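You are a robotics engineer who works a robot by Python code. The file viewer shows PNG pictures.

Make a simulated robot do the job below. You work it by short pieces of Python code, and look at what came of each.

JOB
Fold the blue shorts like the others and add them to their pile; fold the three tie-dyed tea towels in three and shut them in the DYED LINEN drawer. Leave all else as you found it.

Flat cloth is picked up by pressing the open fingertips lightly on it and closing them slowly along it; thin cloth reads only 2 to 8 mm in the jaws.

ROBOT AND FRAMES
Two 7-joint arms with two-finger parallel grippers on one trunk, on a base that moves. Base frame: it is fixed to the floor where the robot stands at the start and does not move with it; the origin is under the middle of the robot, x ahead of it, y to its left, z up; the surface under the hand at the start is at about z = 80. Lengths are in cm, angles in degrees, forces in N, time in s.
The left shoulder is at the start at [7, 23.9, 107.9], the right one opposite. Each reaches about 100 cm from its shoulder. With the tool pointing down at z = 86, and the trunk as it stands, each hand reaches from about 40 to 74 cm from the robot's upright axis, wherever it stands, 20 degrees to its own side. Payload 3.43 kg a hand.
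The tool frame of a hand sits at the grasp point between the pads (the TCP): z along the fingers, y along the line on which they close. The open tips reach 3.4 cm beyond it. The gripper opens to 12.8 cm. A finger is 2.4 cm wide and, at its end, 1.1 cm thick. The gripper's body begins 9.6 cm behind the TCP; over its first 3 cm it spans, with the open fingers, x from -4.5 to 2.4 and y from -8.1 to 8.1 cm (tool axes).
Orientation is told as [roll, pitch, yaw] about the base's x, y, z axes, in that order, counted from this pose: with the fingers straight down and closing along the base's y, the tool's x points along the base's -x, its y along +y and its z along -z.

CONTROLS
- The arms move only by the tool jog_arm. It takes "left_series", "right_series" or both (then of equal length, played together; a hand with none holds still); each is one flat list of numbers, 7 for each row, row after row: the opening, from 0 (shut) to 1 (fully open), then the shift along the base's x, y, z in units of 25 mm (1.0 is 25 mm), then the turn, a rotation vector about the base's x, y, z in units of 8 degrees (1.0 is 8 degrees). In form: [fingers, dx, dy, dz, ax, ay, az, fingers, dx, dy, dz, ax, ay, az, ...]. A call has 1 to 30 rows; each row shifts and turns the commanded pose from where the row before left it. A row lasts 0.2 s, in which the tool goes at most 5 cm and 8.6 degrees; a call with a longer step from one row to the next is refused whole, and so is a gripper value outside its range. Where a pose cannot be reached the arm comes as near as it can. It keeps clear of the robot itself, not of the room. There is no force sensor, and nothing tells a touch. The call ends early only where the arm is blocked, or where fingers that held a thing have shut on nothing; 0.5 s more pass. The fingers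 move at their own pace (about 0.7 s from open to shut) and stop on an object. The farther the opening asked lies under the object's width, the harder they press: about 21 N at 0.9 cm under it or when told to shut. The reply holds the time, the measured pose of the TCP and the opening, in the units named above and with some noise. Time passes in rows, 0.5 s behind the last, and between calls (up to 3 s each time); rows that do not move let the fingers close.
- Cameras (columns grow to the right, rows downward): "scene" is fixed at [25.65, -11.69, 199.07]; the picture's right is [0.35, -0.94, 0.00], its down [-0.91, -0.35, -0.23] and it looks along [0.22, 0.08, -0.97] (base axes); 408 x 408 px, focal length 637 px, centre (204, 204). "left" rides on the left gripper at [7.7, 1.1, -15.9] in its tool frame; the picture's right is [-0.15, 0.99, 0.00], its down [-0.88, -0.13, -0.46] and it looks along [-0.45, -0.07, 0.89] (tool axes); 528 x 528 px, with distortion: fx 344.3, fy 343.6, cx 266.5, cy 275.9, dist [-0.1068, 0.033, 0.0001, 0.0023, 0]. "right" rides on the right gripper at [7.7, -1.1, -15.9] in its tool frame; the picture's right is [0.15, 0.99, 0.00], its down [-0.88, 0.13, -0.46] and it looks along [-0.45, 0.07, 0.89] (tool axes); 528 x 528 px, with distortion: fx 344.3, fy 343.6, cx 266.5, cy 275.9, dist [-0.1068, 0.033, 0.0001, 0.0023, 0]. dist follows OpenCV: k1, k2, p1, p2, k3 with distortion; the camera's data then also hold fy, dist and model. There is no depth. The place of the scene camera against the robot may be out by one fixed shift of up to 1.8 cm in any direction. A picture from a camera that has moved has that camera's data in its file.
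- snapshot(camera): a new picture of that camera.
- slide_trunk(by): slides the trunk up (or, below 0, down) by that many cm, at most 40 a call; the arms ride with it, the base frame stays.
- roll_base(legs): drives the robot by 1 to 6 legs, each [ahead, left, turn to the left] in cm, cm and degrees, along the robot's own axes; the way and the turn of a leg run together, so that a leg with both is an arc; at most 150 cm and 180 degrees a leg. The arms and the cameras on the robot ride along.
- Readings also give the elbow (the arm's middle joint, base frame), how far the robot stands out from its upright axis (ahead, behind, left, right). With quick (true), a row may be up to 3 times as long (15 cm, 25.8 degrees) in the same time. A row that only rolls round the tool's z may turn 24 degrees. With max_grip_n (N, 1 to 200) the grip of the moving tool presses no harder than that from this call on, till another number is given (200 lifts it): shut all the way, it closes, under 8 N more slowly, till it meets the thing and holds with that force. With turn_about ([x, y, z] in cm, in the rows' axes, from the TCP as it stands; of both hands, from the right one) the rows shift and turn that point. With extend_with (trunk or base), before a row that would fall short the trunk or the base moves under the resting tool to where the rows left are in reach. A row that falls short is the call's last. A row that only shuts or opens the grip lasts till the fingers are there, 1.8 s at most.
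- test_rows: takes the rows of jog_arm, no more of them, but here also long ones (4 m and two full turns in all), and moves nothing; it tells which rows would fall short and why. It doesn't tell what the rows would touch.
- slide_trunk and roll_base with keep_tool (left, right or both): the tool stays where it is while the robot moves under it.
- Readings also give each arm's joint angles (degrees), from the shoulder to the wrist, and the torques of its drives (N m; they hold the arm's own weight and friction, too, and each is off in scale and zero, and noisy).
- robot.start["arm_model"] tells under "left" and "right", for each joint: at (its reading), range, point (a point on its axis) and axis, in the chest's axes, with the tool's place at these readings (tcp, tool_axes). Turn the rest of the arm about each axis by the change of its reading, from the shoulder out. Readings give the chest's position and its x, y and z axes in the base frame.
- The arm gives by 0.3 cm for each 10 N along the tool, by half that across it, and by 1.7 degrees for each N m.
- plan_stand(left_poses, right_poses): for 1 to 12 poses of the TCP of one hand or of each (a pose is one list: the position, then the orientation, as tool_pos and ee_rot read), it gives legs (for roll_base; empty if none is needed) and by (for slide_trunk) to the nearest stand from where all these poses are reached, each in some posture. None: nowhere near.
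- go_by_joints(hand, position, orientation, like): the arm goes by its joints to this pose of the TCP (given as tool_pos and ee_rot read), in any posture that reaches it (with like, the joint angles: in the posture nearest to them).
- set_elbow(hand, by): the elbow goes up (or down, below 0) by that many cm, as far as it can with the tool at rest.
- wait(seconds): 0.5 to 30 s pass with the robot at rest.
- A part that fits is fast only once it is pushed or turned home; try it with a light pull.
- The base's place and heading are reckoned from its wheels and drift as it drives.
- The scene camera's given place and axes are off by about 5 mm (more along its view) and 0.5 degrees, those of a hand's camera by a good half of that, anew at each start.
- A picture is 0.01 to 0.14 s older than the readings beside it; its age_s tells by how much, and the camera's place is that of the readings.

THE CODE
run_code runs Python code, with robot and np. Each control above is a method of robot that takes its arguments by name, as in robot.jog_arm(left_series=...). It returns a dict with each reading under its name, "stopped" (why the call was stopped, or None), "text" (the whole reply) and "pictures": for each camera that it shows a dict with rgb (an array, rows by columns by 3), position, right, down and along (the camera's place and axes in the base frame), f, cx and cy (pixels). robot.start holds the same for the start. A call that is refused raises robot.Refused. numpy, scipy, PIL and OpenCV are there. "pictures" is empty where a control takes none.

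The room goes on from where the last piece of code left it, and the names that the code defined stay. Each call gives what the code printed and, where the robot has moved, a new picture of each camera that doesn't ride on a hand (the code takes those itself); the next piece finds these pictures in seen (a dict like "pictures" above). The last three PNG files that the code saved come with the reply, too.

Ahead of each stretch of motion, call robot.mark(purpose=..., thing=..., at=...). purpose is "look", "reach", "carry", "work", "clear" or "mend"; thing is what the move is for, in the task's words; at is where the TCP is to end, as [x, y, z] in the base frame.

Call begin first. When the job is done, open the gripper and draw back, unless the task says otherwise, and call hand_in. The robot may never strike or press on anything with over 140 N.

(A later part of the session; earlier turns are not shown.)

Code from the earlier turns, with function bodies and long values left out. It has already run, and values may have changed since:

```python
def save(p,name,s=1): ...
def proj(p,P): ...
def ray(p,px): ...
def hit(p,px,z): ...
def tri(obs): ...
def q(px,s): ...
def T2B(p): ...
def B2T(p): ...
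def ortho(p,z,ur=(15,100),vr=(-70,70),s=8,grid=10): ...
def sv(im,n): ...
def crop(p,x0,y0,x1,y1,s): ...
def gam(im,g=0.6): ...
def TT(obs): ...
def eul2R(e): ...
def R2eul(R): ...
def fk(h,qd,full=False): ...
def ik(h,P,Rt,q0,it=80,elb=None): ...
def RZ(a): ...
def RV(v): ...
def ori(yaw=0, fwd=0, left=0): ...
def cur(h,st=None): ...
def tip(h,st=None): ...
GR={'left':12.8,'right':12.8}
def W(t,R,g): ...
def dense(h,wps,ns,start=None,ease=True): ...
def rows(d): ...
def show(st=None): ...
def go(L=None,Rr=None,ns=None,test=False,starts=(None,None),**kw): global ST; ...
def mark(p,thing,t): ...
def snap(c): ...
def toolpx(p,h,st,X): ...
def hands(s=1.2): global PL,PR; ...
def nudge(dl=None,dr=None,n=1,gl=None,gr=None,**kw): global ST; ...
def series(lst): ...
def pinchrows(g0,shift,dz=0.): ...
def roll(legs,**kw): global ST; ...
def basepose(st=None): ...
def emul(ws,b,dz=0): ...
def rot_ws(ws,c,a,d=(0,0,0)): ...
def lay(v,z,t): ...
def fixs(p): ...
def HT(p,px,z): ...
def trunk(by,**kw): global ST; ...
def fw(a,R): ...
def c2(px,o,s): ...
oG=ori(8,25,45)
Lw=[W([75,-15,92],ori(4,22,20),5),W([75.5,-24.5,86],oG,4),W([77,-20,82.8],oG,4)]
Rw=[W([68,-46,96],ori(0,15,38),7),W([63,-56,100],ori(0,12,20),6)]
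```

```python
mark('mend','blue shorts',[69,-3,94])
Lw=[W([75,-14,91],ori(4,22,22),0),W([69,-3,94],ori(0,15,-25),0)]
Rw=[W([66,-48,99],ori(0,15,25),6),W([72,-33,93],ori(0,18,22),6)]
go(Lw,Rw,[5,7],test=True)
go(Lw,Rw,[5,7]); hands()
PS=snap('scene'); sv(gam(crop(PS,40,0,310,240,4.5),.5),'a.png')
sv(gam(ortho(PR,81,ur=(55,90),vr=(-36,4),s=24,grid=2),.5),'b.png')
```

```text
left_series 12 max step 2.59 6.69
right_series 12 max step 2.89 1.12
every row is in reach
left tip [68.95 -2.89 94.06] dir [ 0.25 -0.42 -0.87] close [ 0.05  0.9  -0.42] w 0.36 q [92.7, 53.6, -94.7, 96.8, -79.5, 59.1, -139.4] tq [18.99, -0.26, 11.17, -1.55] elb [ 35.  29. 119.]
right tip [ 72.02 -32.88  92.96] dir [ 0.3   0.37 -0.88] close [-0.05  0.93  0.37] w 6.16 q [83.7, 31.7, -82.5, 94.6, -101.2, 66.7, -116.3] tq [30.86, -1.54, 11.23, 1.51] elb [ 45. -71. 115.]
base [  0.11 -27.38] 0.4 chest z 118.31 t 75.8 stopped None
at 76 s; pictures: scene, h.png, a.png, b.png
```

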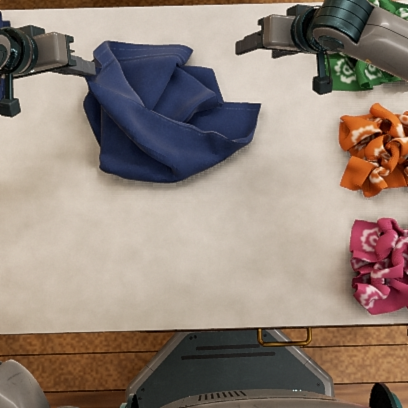

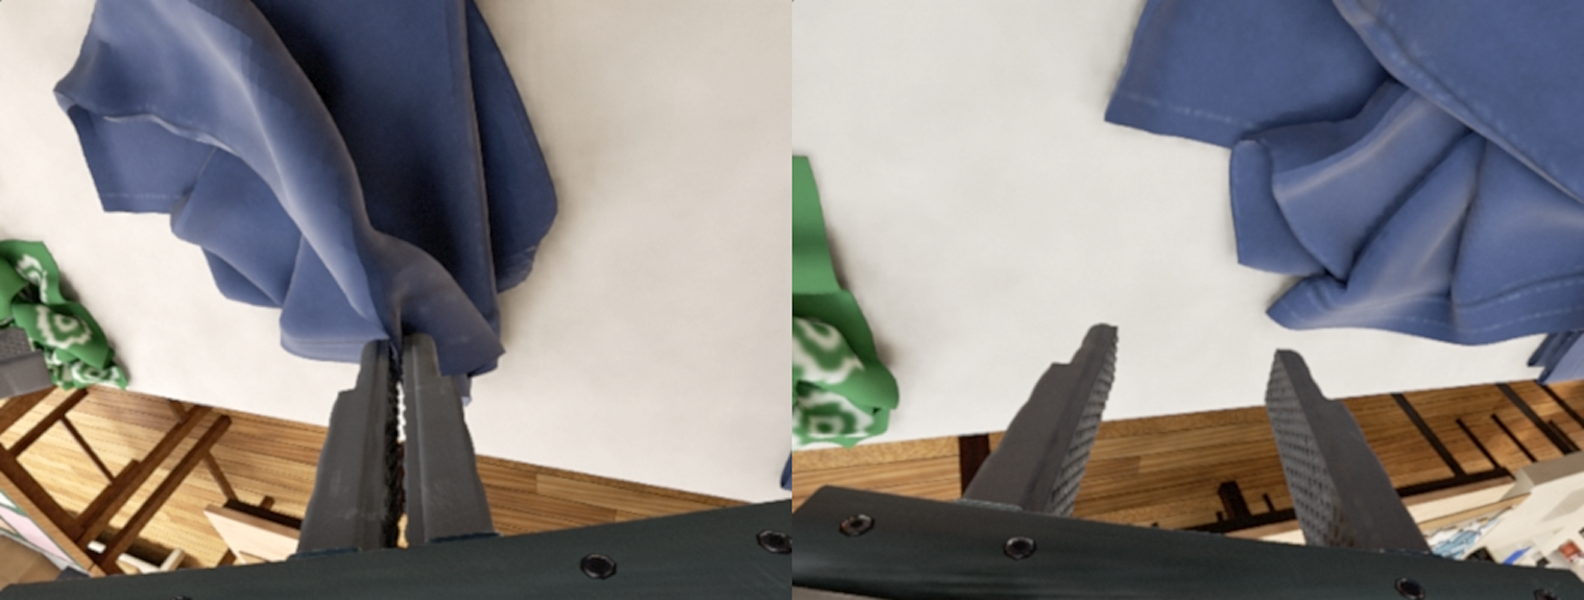

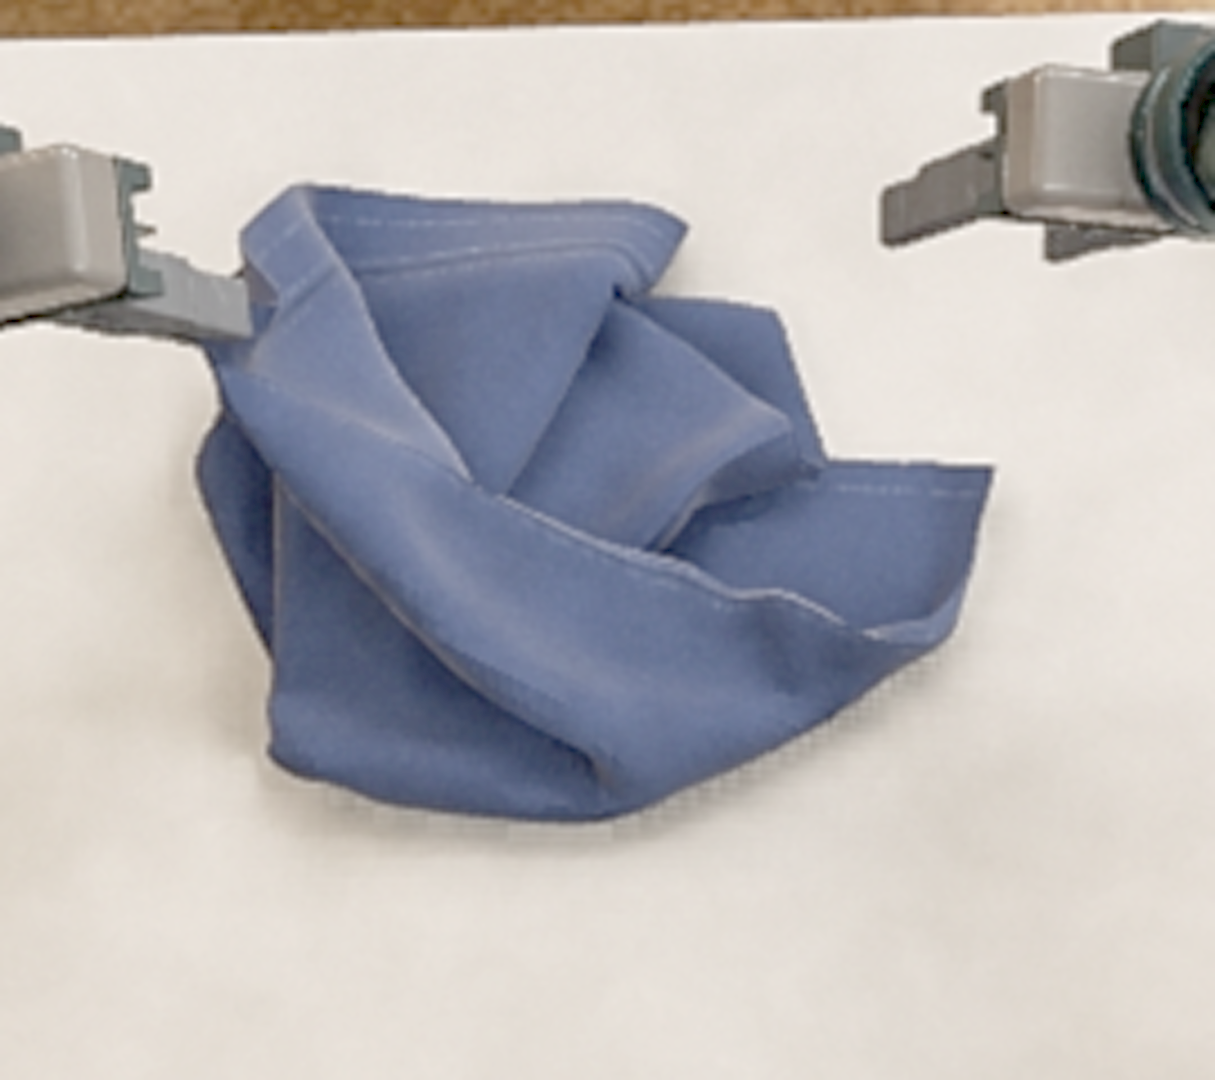

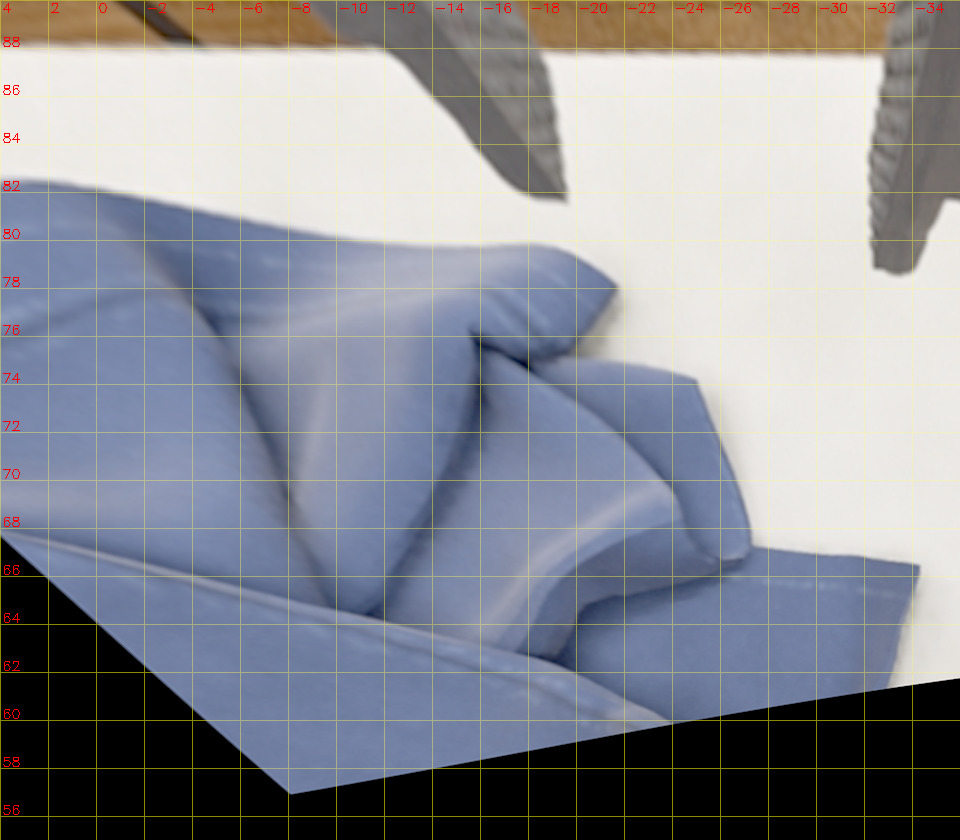

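```python
show()
F=fixs(PS)
print(TT([(F,c2((688,224),(40,0),4.5)),(PR,q((1267-792,313),1.5))]))
mark('mend','blue shorts',[78.1,-19.9,80.5])
oR=ori(0,18,3)
go(None,[W([78.1,-20.3,85],oR,5),W([78.1,-19.9,81.6],oR,5),W([78.1,-19.9,80.45],oR,5)],[6,2,2]); hands()
```

```text
left tip [68.95 -2.89 94.06] dir [ 0.25 -0.42 -0.87] close [ 0.05  0.9  -0.42] w 0.36 q [92.7, 53.6, -94.7, 96.8, -79.5, 59.1, -139.4] tq [18.99, -0.26, 11.17, -1.55] elb [ 35.  29. 119.]
right tip [ 72.02 -32.88  92.96] dir [ 0.3   0.37 -0.88] close [-0.05  0.93  0.37] w 6.16 q [83.7, 31.7, -82.5, 94.6, -101.2, 66.7, -116.3] tq [30.86, -1.54, 11.23, 1.51] elb [ 45. -71. 115.]
base [  0.11 -27.38] 0.4 chest z 118.31 t 75.8 stopped None
(array([ 79.34, -20.43,  79.45]), array([0., 0.]))
left tip [68.96 -2.77 94.03] dir [ 0.25 -0.42 -0.87] close [ 0.05  0.9  -0.43] w 0.36 q [92.7, 53.5, -94.7, 96.7, -79.5, 59.2, -139.3] tq [19.11, -0.39, 10.7, -1.68] elb [ 35.  29. 119.]
right tip [ 78.12 -19.8   80.65] dir [ 0.31  0.05 -0.95] close [-0.01  1.    0.05] w 5.06 q [81.7, 0.1, -95.1, 58.3, -109.5, 69.7, -117.1] tq [30.28, -2.77, 8.19, 0.18] elb [ 49. -48. 112.]
base [  0.12 -27.37] 0.4 chest z 118.33 t 78.8 stopped None
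at 79 s; pictures: scene, h.png
```

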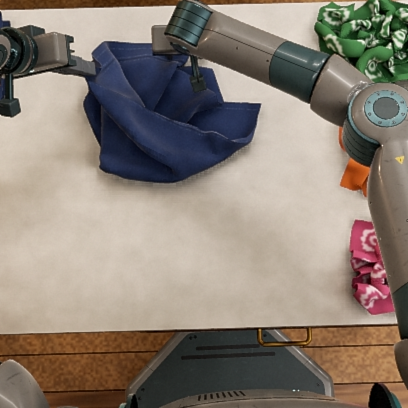

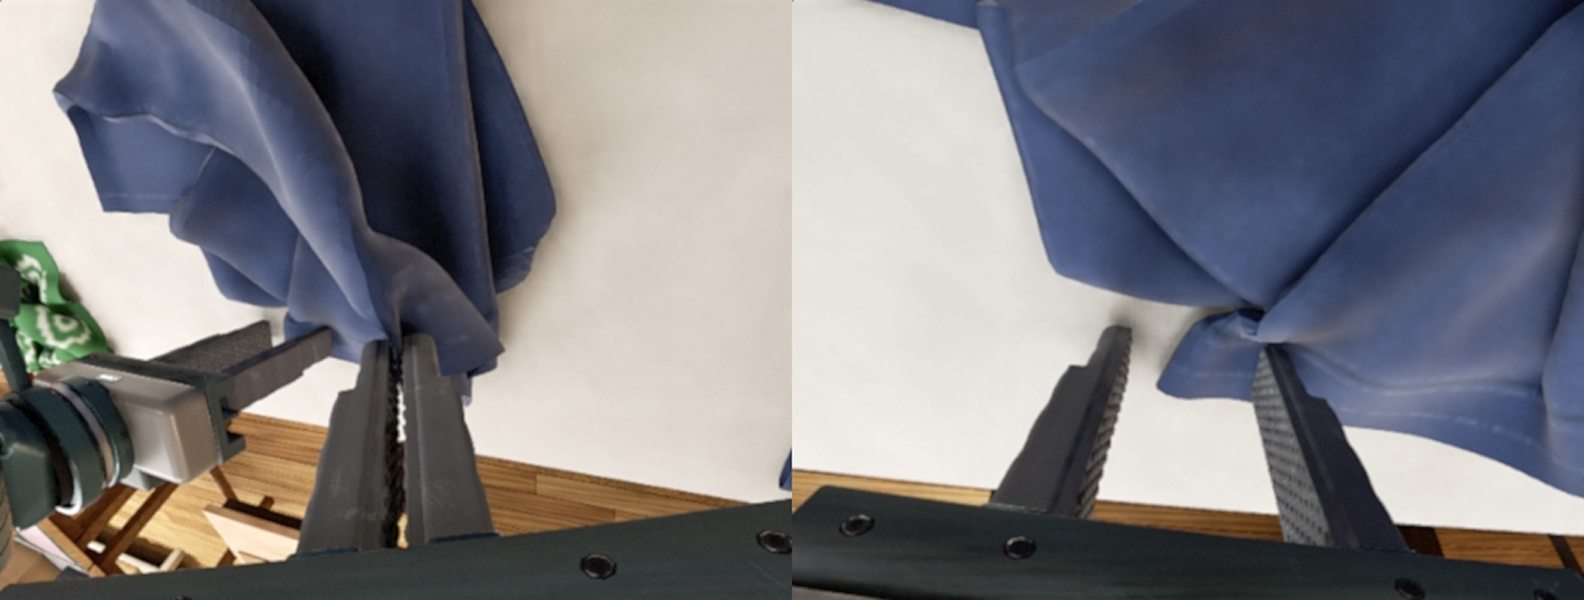

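```python
ST=robot.jog_arm(right_series=series(pinchrows(5,[0,1.5,0])))
GR.update(right=0); show(); hands()
```

```text
left tip [68.95 -2.79 94.04] dir [ 0.25 -0.42 -0.87] close [ 0.05  0.9  -0.43] w 0.36 q [92.7, 53.4, -94.7, 96.6, -79.5, 59.2, -139.4] tq [19.4, 0.4, 10.73, -1.33] elb [ 35.  29. 119.]
right tip [ 78.14 -18.44  80.69] dir [ 0.31  0.05 -0.95] close [-0.01  1.    0.05] w 0.49 q [81.7, -2.1, -95.1, 55.5, -109.2, 69.9, -117.7] tq [29.29, -3.9, 8.38, 1.23] elb [ 49. -47. 112.]
base [  0.11 -27.38] 0.4 chest z 118.33 t 81.0 stopped None
at 81 s; pictures: scene, h.png
```

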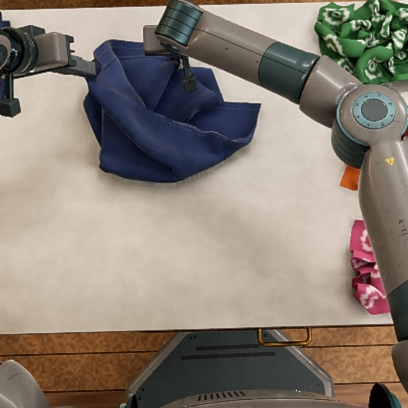

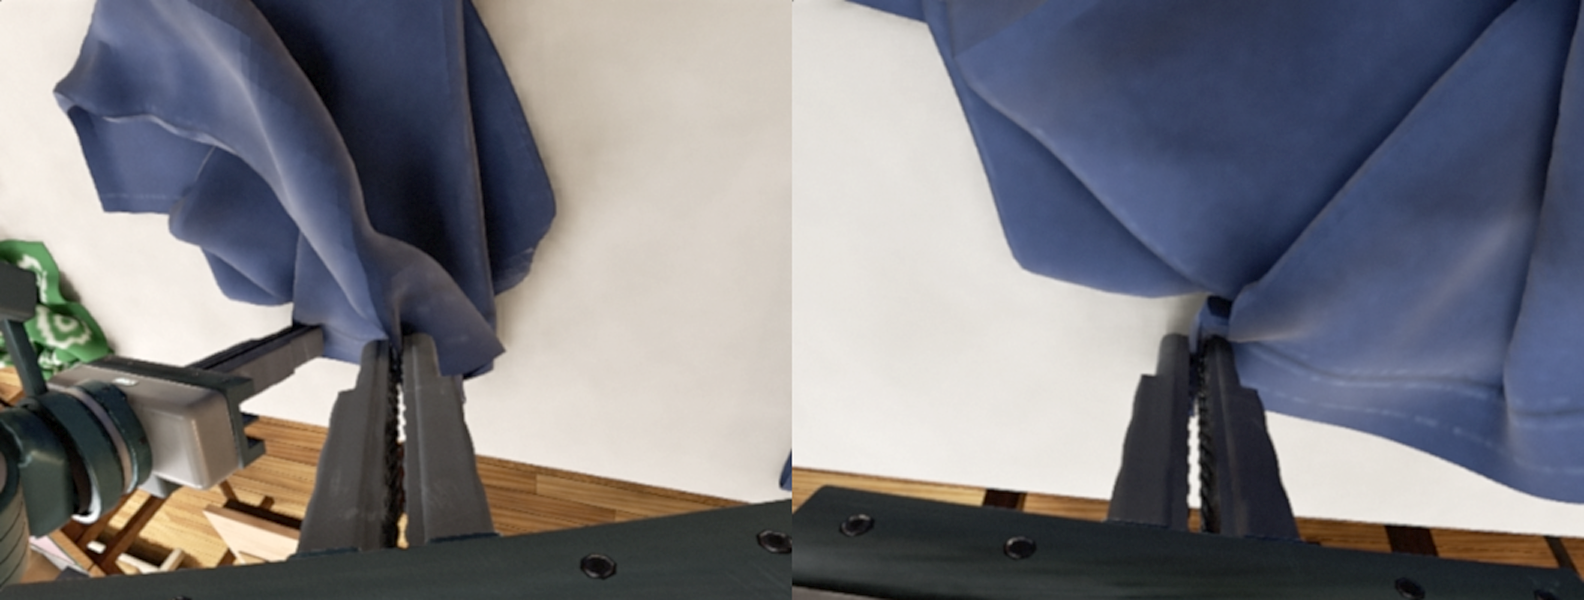

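```python
mark('mend','blue shorts',[58,2.5,134])
Lw=[W([68,-1.5,97],ori(0,15,-28),0),W([58,2.5,110],ori(0,18,-42),0)]
Rw=[W([74,-22,92],ori(0,18,18),0),W([58,-30.5,110],ori(0,18,42),0)]
go(Lw,Rw,[5,8],test=True)
go(Lw,Rw,[5,8])
if ST['left_gripper_width']>.15 and ST['right_gripper_width']>.15: trunk(24)
hands()
```

```text
left_series 13 max step 2.91 1.79
right_series 13 max step 3.66 3.05
every row is in reach
left tip [ 58.03   2.23 110.04] dir [ 0.29 -0.66 -0.7 ] close [ 0.11  0.75 -0.66] w 0.38 q [98.4, 73.8, -83.0, 109.5, -59.3, 63.5, -146.3] tq [12.73, -2.22, 10.55, -2.63] elb [ 22.  37. 121.]
right tip [ 57.95 -30.6  109.81] dir [ 0.28  0.66 -0.7 ] close [-0.11  0.74  0.66] w 0.47 q [88.0, 44.2, -69.3, 120.6, -89.9, 62.2, -102.0] tq [26.28, -0.66, 11.18, -1.66] elb [ 40. -79. 118.]
base [  0.11 -27.38] 0.4 chest z 118.32 t 85.6 stopped None
left tip [ 58.08   2.24 133.85] dir [ 0.29 -0.66 -0.7 ] close [ 0.11  0.75 -0.66] w 0.38 q [100.0, 73.9, -85.3, 109.6, -58.9, 62.9, -146.7] tq [13.28, -1.67, 10.92, -2.82] elb [ 22.  37. 145.]
right tip [ 57.96 -30.65 133.7 ] dir [ 0.28  0.66 -0.7 ] close [-0.11  0.75  0.66] w 0.47 q [88.1, 44.4, -69.5, 120.8, -89.9, 62.1, -101.9] tq [25.94, -0.16, 11.4, -1.19] elb [ 40. -79. 142.]
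base [  0.11 -27.38] 0.4 chest z 142.28 t 89.3 stopped None
at 90 s; pictures: scene, h.png
```

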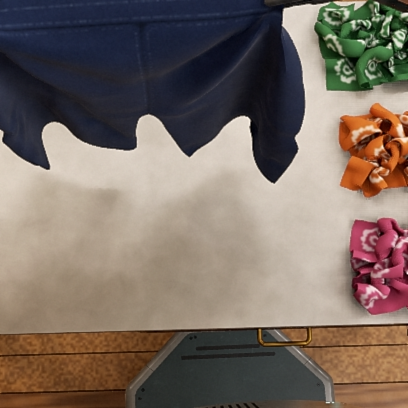

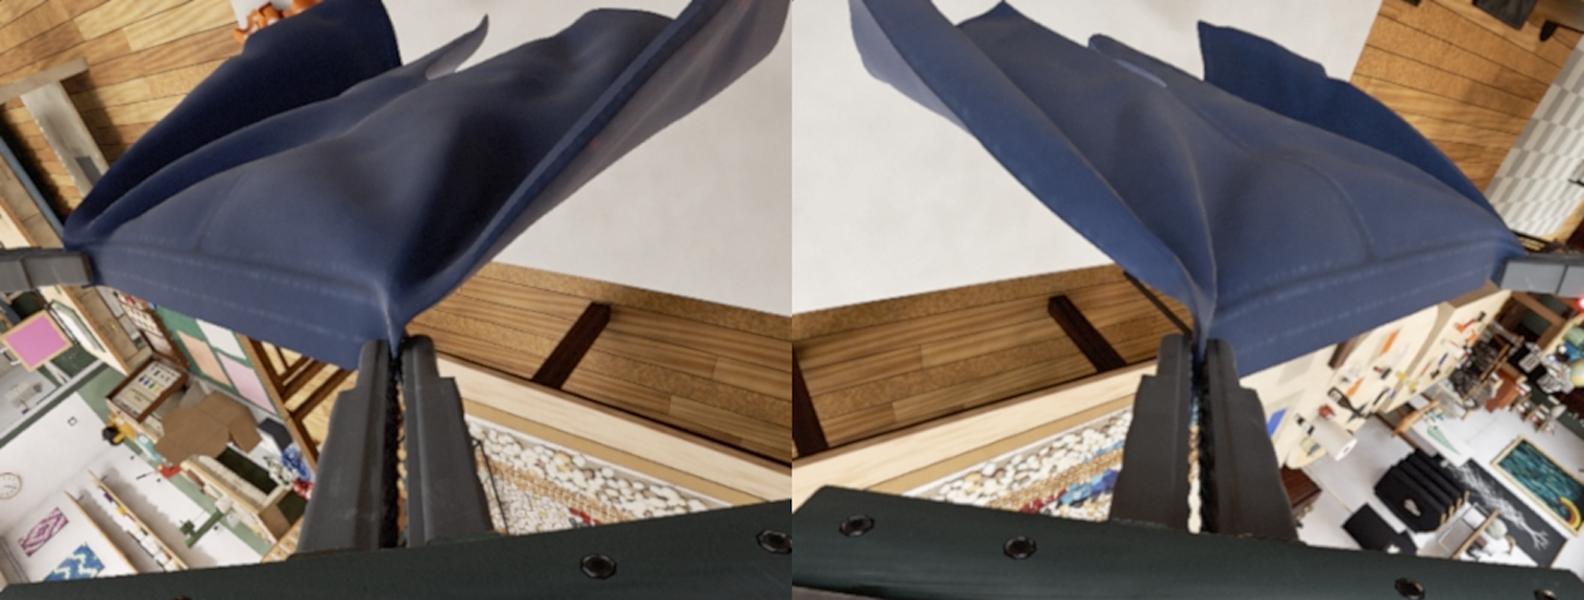

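```python
def pair(u,z,f,l,vl=3.2,vr=-31.2,g=0): return W([u,vl,z],ori(0,f,-l),g),W([u,vr,z],ori(0,f,l),g)
def two(ps): return [p[0] for p in ps],[p[1] for p in ps]
for u0 in (31,35):
  for dz in(-24,-14):
    ps_=[pair(u0,131,5,45),pair(u0+3,124,8,45),pair(58,103,15,42),pair(83,83.3,25,42)]
    Lw,Rw=two(ps_); b=basepose()
    print(u0,dz); go(emul(Lw,b,dz),emul(Rw,b,dz),[10,2,8,8],test=True)
```

```text
31 -24
left_series 28 max step 8.11 1.46
right_series 28 max step 8.12 1.46
left hand would fall short: row 27, 28 (row 27: joint 7 at its end (1 is at the shoulder); short by 2.3 cm and 1.0 degrees; another posture of the arm reaches the last pose; with extend_with the robot looks for a place from which the rows are in reach)
31 -14
left_series 28 max step 6.48 1.46
right_series 28 max step 6.48 1.46
left hand would fall short: row 25, 26, 27, 28 (row 25: joint 7 at its end (1 is at the shoulder); short by 0.6 cm and 0.0 degrees; another posture of the arm reaches the last pose; with extend_with the robot looks for a place from which the rows are in reach)
right hand would fall short: row 8, 9, 11, 12, 13, 14, 15, 16 (row 8: joint 4 at its end (1 is at the shoulder); short by 1.2 cm and 1.0 degrees; another posture of the arm reaches the last pose; with extend_with the robot looks for a place from which the rows are in reach)
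35 -24
left_series 28 max step 7.63 1.46
right_series 28 max step 7.64 1.46
left hand would fall short: row 27, 28 (row 27: joint 7 at its end (1 is at the shoulder); short by 2.3 cm and 1.0 degrees; another posture of the arm reaches the last pose; with extend_with the robot looks for a place from which the rows are in reach)
35 -14
left_series 28 max step 5.87 1.46
right_series 28 max step 5.87 1.46
left hand would fall short: row 25, 26, 27, 28 (row 25: joint 7 at its end (1 is at the shoulder); short by 0.4 cm and 0.0 degrees; another posture of the arm reaches the last pose; with extend_with the robot looks for a place from which the rows are in reach)
at 94 s; pictures: scene
```

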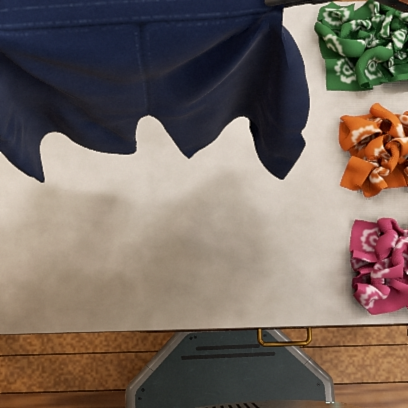

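```python
def pair(u,z,f,l,vl=3.2,vr=-31.2,g=0,yl=0,yr=0): return W([u,vl,z],ori(yl,f,-l),g),W([u,vr,z],ori(yr,f,l),g)
mark('mend','blue shorts',[83,3.2,83.3])
trunk(-24,keep_tool='both')
ps_=[pair(31,130,5,45),pair(34.5,123.5,8,45),pair(58,102.5,15,42,yl=8),pair(83,83.3,25,42,yl=18)]
Lw,Rw=two(ps_)
go(Lw,Rw,[10,3,10,10],test=True)
go(Lw[:3],Rw[:3],[11,3,10]); hands()
```

```text
left tip [ 58.08   2.26 134.09] dir [ 0.29 -0.66 -0.7 ] close [ 0.11  0.75 -0.66] w 0.38 q [119.8, 60.4, -76.4, 88.3, -51.6, 87.7, -137.0] tq [15.02, -7.75, 8.71, -3.45] elb [ 27.  32. 131.]
right tip [ 57.97 -30.59 133.91] dir [ 0.28  0.66 -0.7 ] close [-0.11  0.74  0.66] w 0.47 q [109.6, 35.5, -61.0, 99.4, -70.5, 79.7, -105.2] tq [25.24, -2.99, 9.66, -2.94] elb [ 41. -74. 132.]
base [  0.11 -27.38] 0.4 chest z 118.68 t 97.8 stopped None
left_series 33 max step 5.3 1.32
right_series 33 max step 5.28 1.31
every row is in reach
left tip [ 57.81   3.02 102.48] dir [ 0.23 -0.66 -0.71] close [-0.04  0.72 -0.69] w 0.38 q [97.0, 74.4, -93.0, 108.5, -57.6, 58.0, -146.5] tq [12.06, 0.73, 10.26, -3.43] elb [ 21.  37. 120.]
right tip [ 57.81 -31.1  102.55] dir [ 0.23  0.67 -0.71] close [-0.09  0.74  0.67] w 0.49 q [81.4, 45.8, -72.8, 120.4, -92.3, 57.6, -105.5] tq [24.94, 2.58, 10.29, 0.01] elb [ 39. -80. 114.]
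base [  0.11 -27.38] 0.4 chest z 118.35 t 103.6 stopped None
at 104 s; pictures: scene, h.png
```

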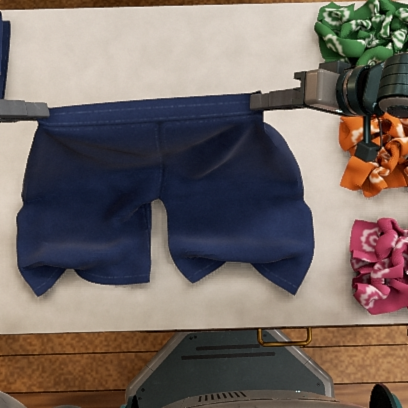

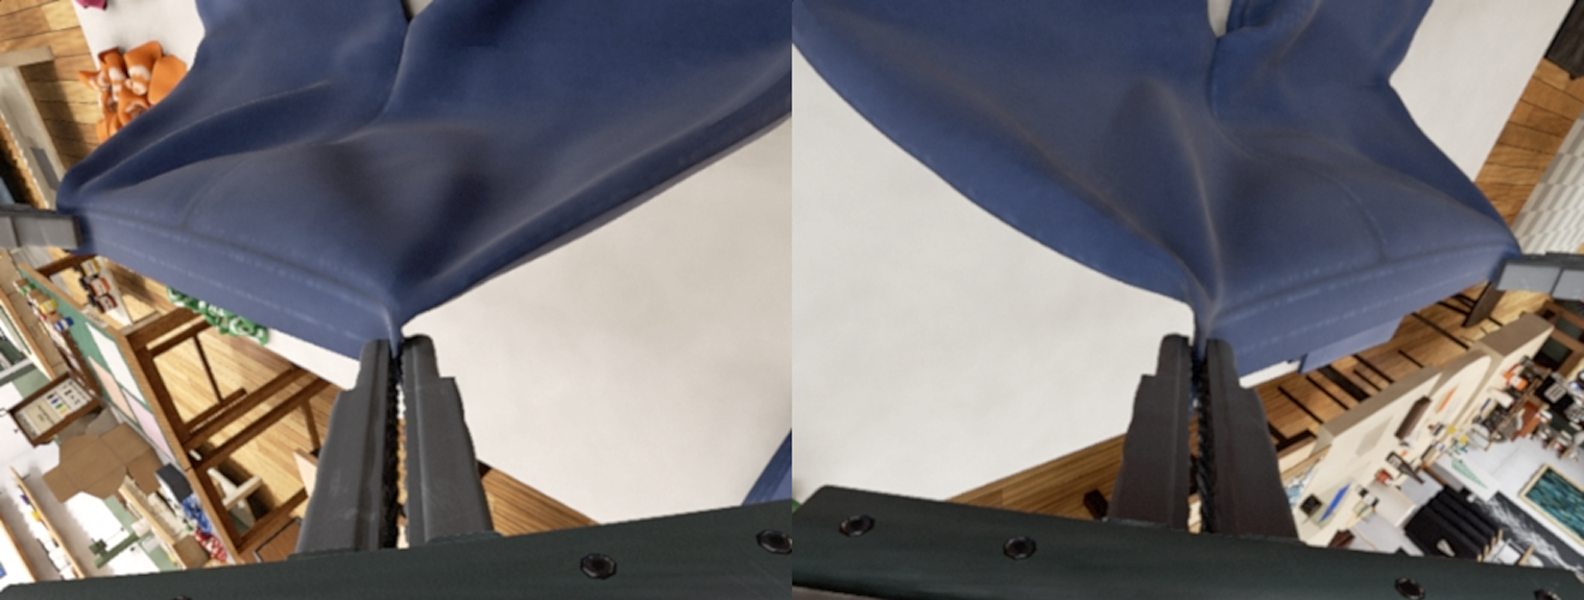

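```python
Lw,Rw=two([pair(72,98,20,42,yl=14),pair(80,90,24,42,yl=18)])
go(Lw,Rw,[7,5])
PS=snap('scene'); sv(gam(crop(PS,0,20,340,330,3.5),.5),'a.png')
```

```text
left tip [80.04  3.1  89.96] dir [ 0.37 -0.65 -0.66] close [-0.15  0.66 -0.73] w 0.38 q [81.0, 49.5, -90.4, 66.0, -50.1, 50.1, -164.3] tq [21.68, 6.73, 9.97, -2.42] elb [ 37.  27. 114.]
right tip [ 80.02 -31.14  89.95] dir [ 0.37  0.65 -0.67] close [-0.15  0.75  0.65] w 0.47 q [71.4, 30.6, -73.0, 78.9, -91.9, 47.4, -140.6] tq [32.1, 4.28, 10.54, 1.46] elb [ 44. -70. 107.]
base [  0.12 -27.37] 0.4 chest z 118.41 t 107.1 stopped None
at 107 s; pictures: scene, a.png
```

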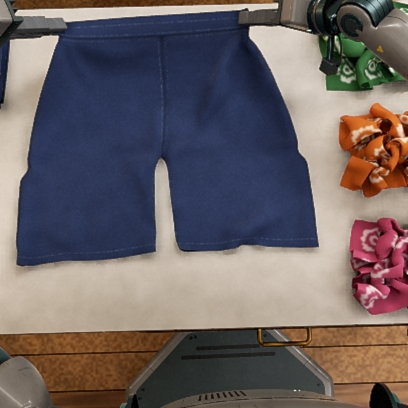

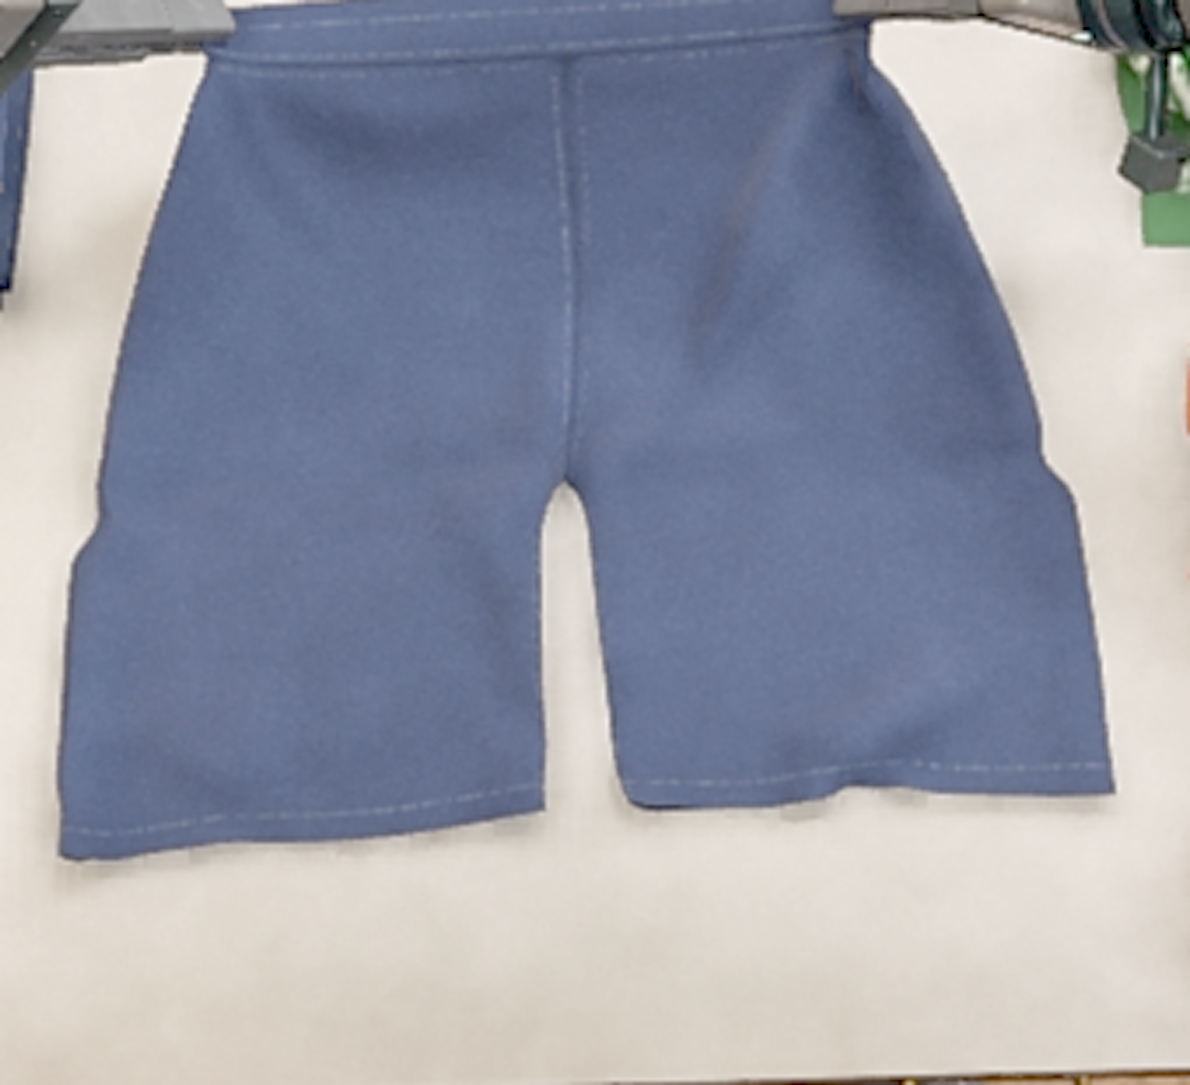

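```python
oL=ori(20,27,-42); oR=ori(0,27,42)
Lw=[W([86,3.4,82.4],oL,0),W([86,3.6,83.1],oL,3),W([84.3,6.8,86.3],oL,3.5),W([70,10,98],ori(8,15,-20),6)]
Rw=[W([84.2,-31.4,82.4],oR,0),W([84.2,-31.6,83.1],oR,3),W([82.8,-34.6,86.3],oR,3.5),W([76,-38,95],ori(0,22,15),6)]
go(Lw,Rw,[5,3,2,6],test=True)
go(Lw,Rw,[5,3,2,6]); hands()
PS=snap('scene'); sv(gam(ortho(fixs(PS),80.4,ur=(25,92),vr=(-52,22),s=15,grid=5),.5),'a.png')
```

```text
left_series 16 max step 3.98 4.68
right_series 16 max step 2.77 4.56
every row is in reach
left tip [70.12 10.3  97.97] dir [ 0.26 -0.33 -0.91] close [-0.09  0.93 -0.36] w 6.01 q [68.7, 54.0, -48.5, 87.1, -94.1, 90.1, -144.3] tq [18.55, 6.48, 9.35, 0.91] elb [ 33.  30. 111.]
right tip [ 76.14 -38.19  94.94] dir [ 0.38  0.24 -0.89] close [-0.04  0.97  0.24] w 5.99 q [87.0, 32.4, -83.7, 90.5, -104.4, 70.5, -120.2] tq [31.22, -1.22, 11.06, 0.75] elb [ 45. -72. 117.]
base [  0.11 -27.38] 0.4 chest z 118.43 t 111.7 stopped None
at 112 s; pictures: scene, h.png, a.png
```

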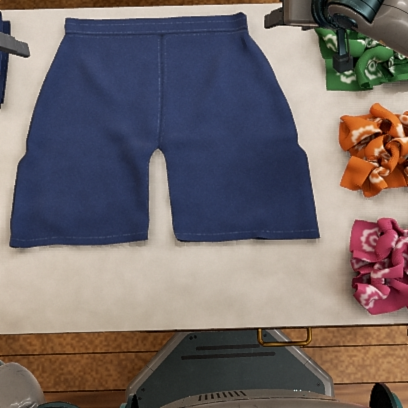

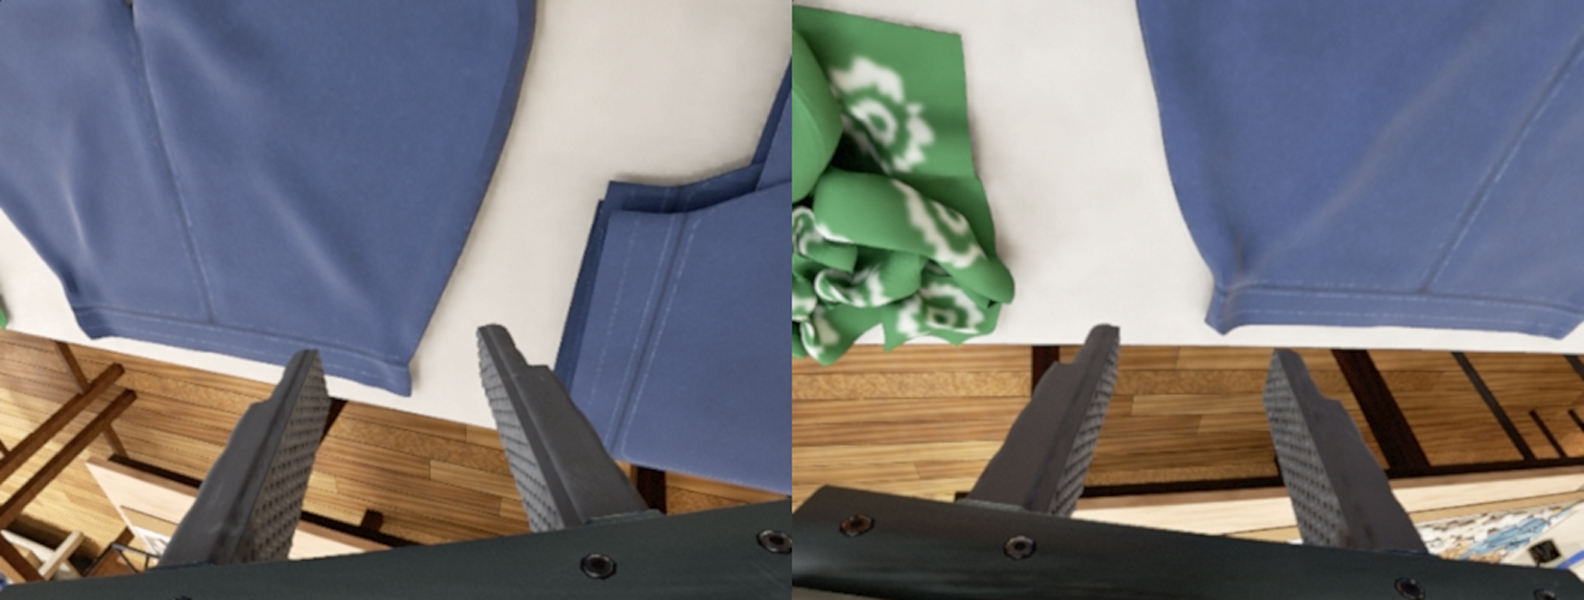

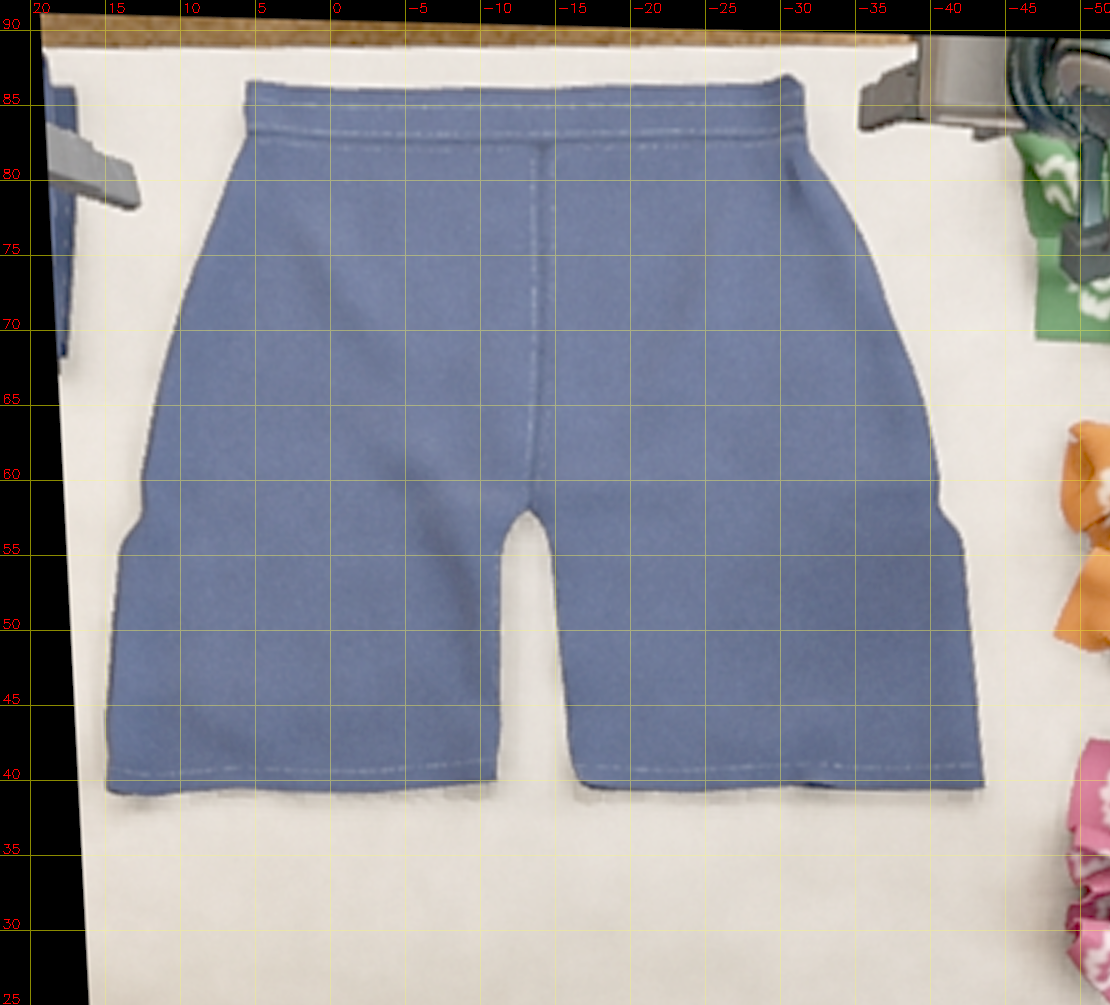

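```python
mark('reach','blue shorts',[85.3,-29.5,85])
oR=ori(0,27,3); oL=ori(0,0,3)
Lw=[W([52,-12,96],ori(3,6,-8),5.5),W([41.3,-41,85],oL,5.5)]
Rw=[W([81,-35,91],ori(0,25,8),5.2),W([85.3,-29.5,85],oR,5.2)]
go(Lw,Rw,[7,9],test=True)
go(emul(Lw,basepose(),-8),emul(Rw,basepose(),-8),[7,9],test=True)
```

```text
left_series 16 max step 4.48 2.22
right_series 16 max step 1.08 0.98
every row is in reach
left_series 16 max step 4.79 2.22
right_series 16 max step 1.52 0.98
every row is in reach
at 112 s; pictures: scene
```

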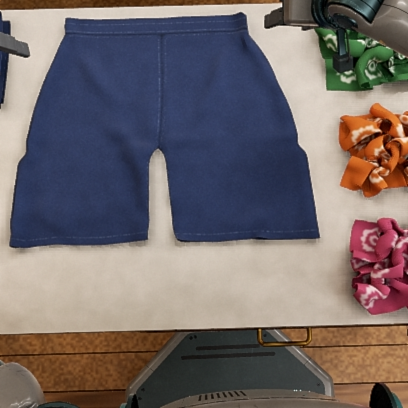

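```python
for b,dz in[((2,1,0),0),((2.5,2,0),0),((2,1,0),-8)]:
    print(b,dz)
    go(emul([W([41.3,3,99],ori(0,0,-15),0),W([41.3,13,82.6],ori(0,0,-50),0),W([41.3,16,86],ori(0,0,-48),0)],b,dz),emul([W([85,-3,88],ori(0,32,-8),0),W([85,2.5,82.6],ori(0,42,-42),0),W([83.5,4.7,85.6],ori(0,42,-40),0)],b,dz),[10,8,3],test=True)
go(Lw,Rw,[7,9]); hands()
sv(gam(np.concatenate([ortho(PR,80.5,ur=(72,92),vr=(-42,-17),s=24,grid=2),ortho(PL,80.3,ur=(32,52),vr=(-52,-27),s=24,grid=2)],1),.6),'a.png')
```

```text
(2, 1, 0) 0
left_series 21 max step 7.62 4.38
right_series 21 max step 1.75 4.38
every row is in reach
(2.5, 2, 0) 0
left_series 21 max step 7.78 4.38
right_series 21 max step 1.75 4.38
every row is in reach
(2, 1, 0) -8
left_series 21 max step 7.96 4.38
right_series 21 max step 1.75 4.38
every row is in reach
left tip [ 41.36 -41.06  84.95] dir [-0.    0.05 -1.  ] close [-0.    1.    0.05] w 5.42 q [78.2, -3.9, -88.7, 105.4, -100.0, 98.1, -71.2] tq [19.06, -0.99, 9.89, 1.14] elb [ 49. -10. 110.]
right tip [ 85.28 -29.55  84.93] dir [ 0.45  0.06 -0.89] close [-0.01  1.    0.06] w 5.09 q [82.7, 9.8, -91.2, 61.3, -115.8, 65.8, -122.7] tq [34.1, -1.68, 9.41, 2.18] elb [ 49. -55. 113.]
base [  0.11 -27.38] 0.4 chest z 118.36 t 116.4 stopped None
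at 116 s; pictures: scene, h.png, a.png
```

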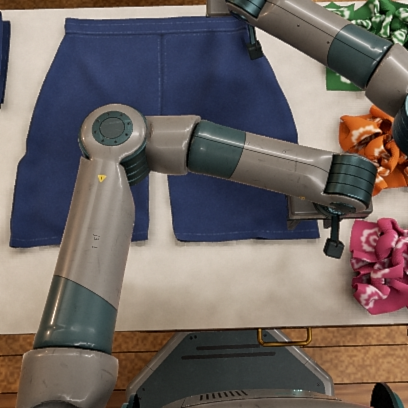

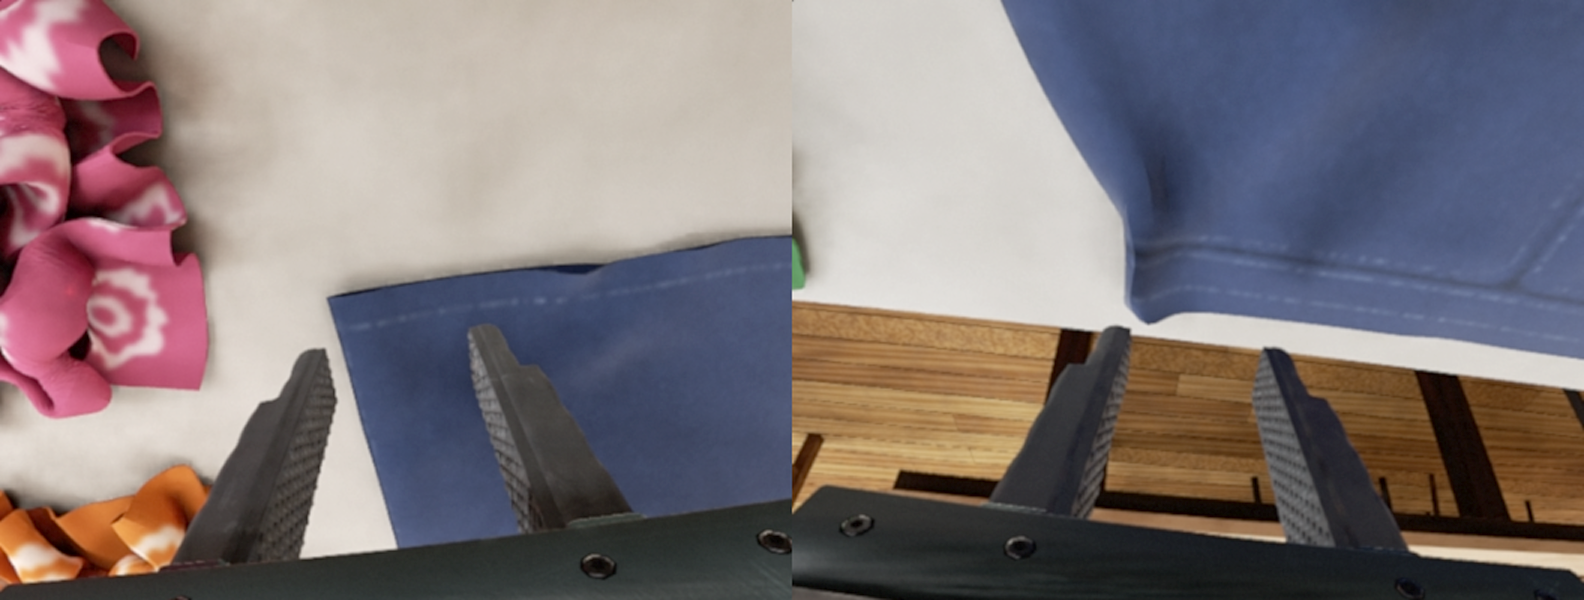

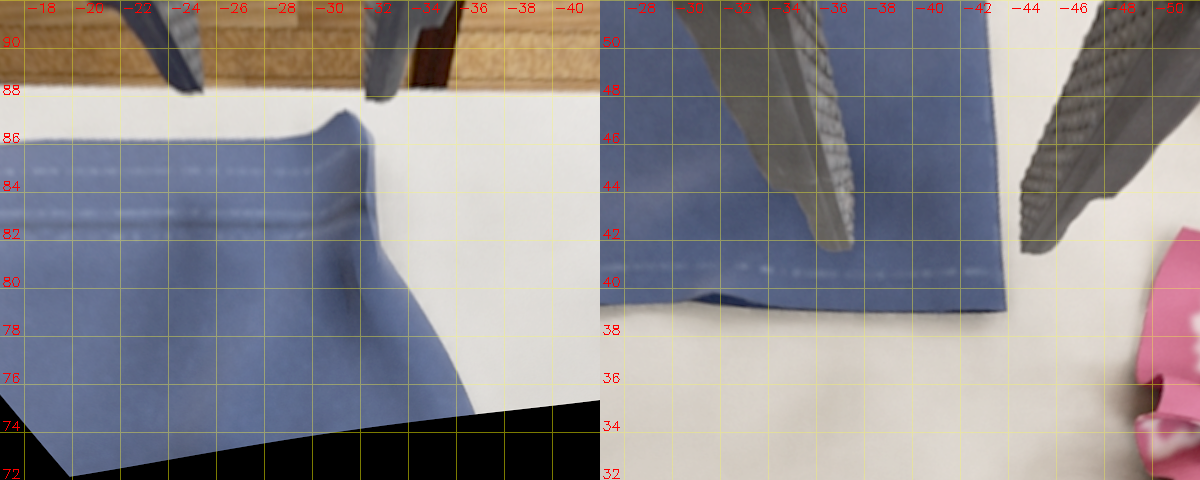

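```python
mark('work','blue shorts',[85.4,-28.3,80.6])
go([W([41,-41.5,81.3],oL,5.4),W([41,-41.5,80.0],oL,5.4)],[W([85.4,-30.3,81.8],oR,5.1),W([85.4,-30.3,80.5],oR,5.1)],[3,2])
a=pinchrows(5.4,[0,2.2,0]); b=pinchrows(5.4,[0,2.0,0]); b=[(min(g,5.1),d) for g,d in b]
ST=robot.jog_arm(left_series=series(a),right_series=series(b)); GR.update(left=0,right=0); show(); hands()
```

```text
left tip [ 40.92 -41.45  80.21] dir [ 0.    0.05 -1.  ] close [0.   1.   0.05] w 5.4 q [74.7, -4.2, -92.8, 103.8, -104.5, 95.0, -72.0] tq [16.77, -1.85, 8.6, 0.55] elb [ 48. -10. 107.]
right tip [ 85.4  -30.28  80.68] dir [ 0.46  0.05 -0.89] close [-0.01  1.    0.05] w 5.09 q [79.7, 9.6, -92.7, 59.4, -118.1, 62.2, -122.5] tq [32.96, -2.03, 8.59, 1.87] elb [ 49. -55. 111.]
base [  0.11 -27.38] 0.4 chest z 118.38 t 117.9 stopped None
left tip [ 41.01 -39.31  80.24] dir [ 0.    0.05 -1.  ] close [-0.    1.    0.05] w 0.34 q [74.8, -1.2, -92.9, 107.1, -104.6, 94.9, -71.6] tq [17.17, -0.81, 7.69, 0.83] elb [ 48.  -8. 107.]
right tip [ 85.46 -28.42  80.77] dir [ 0.46  0.05 -0.89] close [-0.01  1.    0.05] w 0.74 q [79.7, 7.2, -92.8, 57.2, -118.3, 62.3, -122.1] tq [30.78, -3.99, 8.02, 1.22] elb [ 49. -53. 111.]
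base [  0.11 -27.38] 0.4 chest z 118.36 t 120.2 stopped None
at 120 s; pictures: scene, h.png
```

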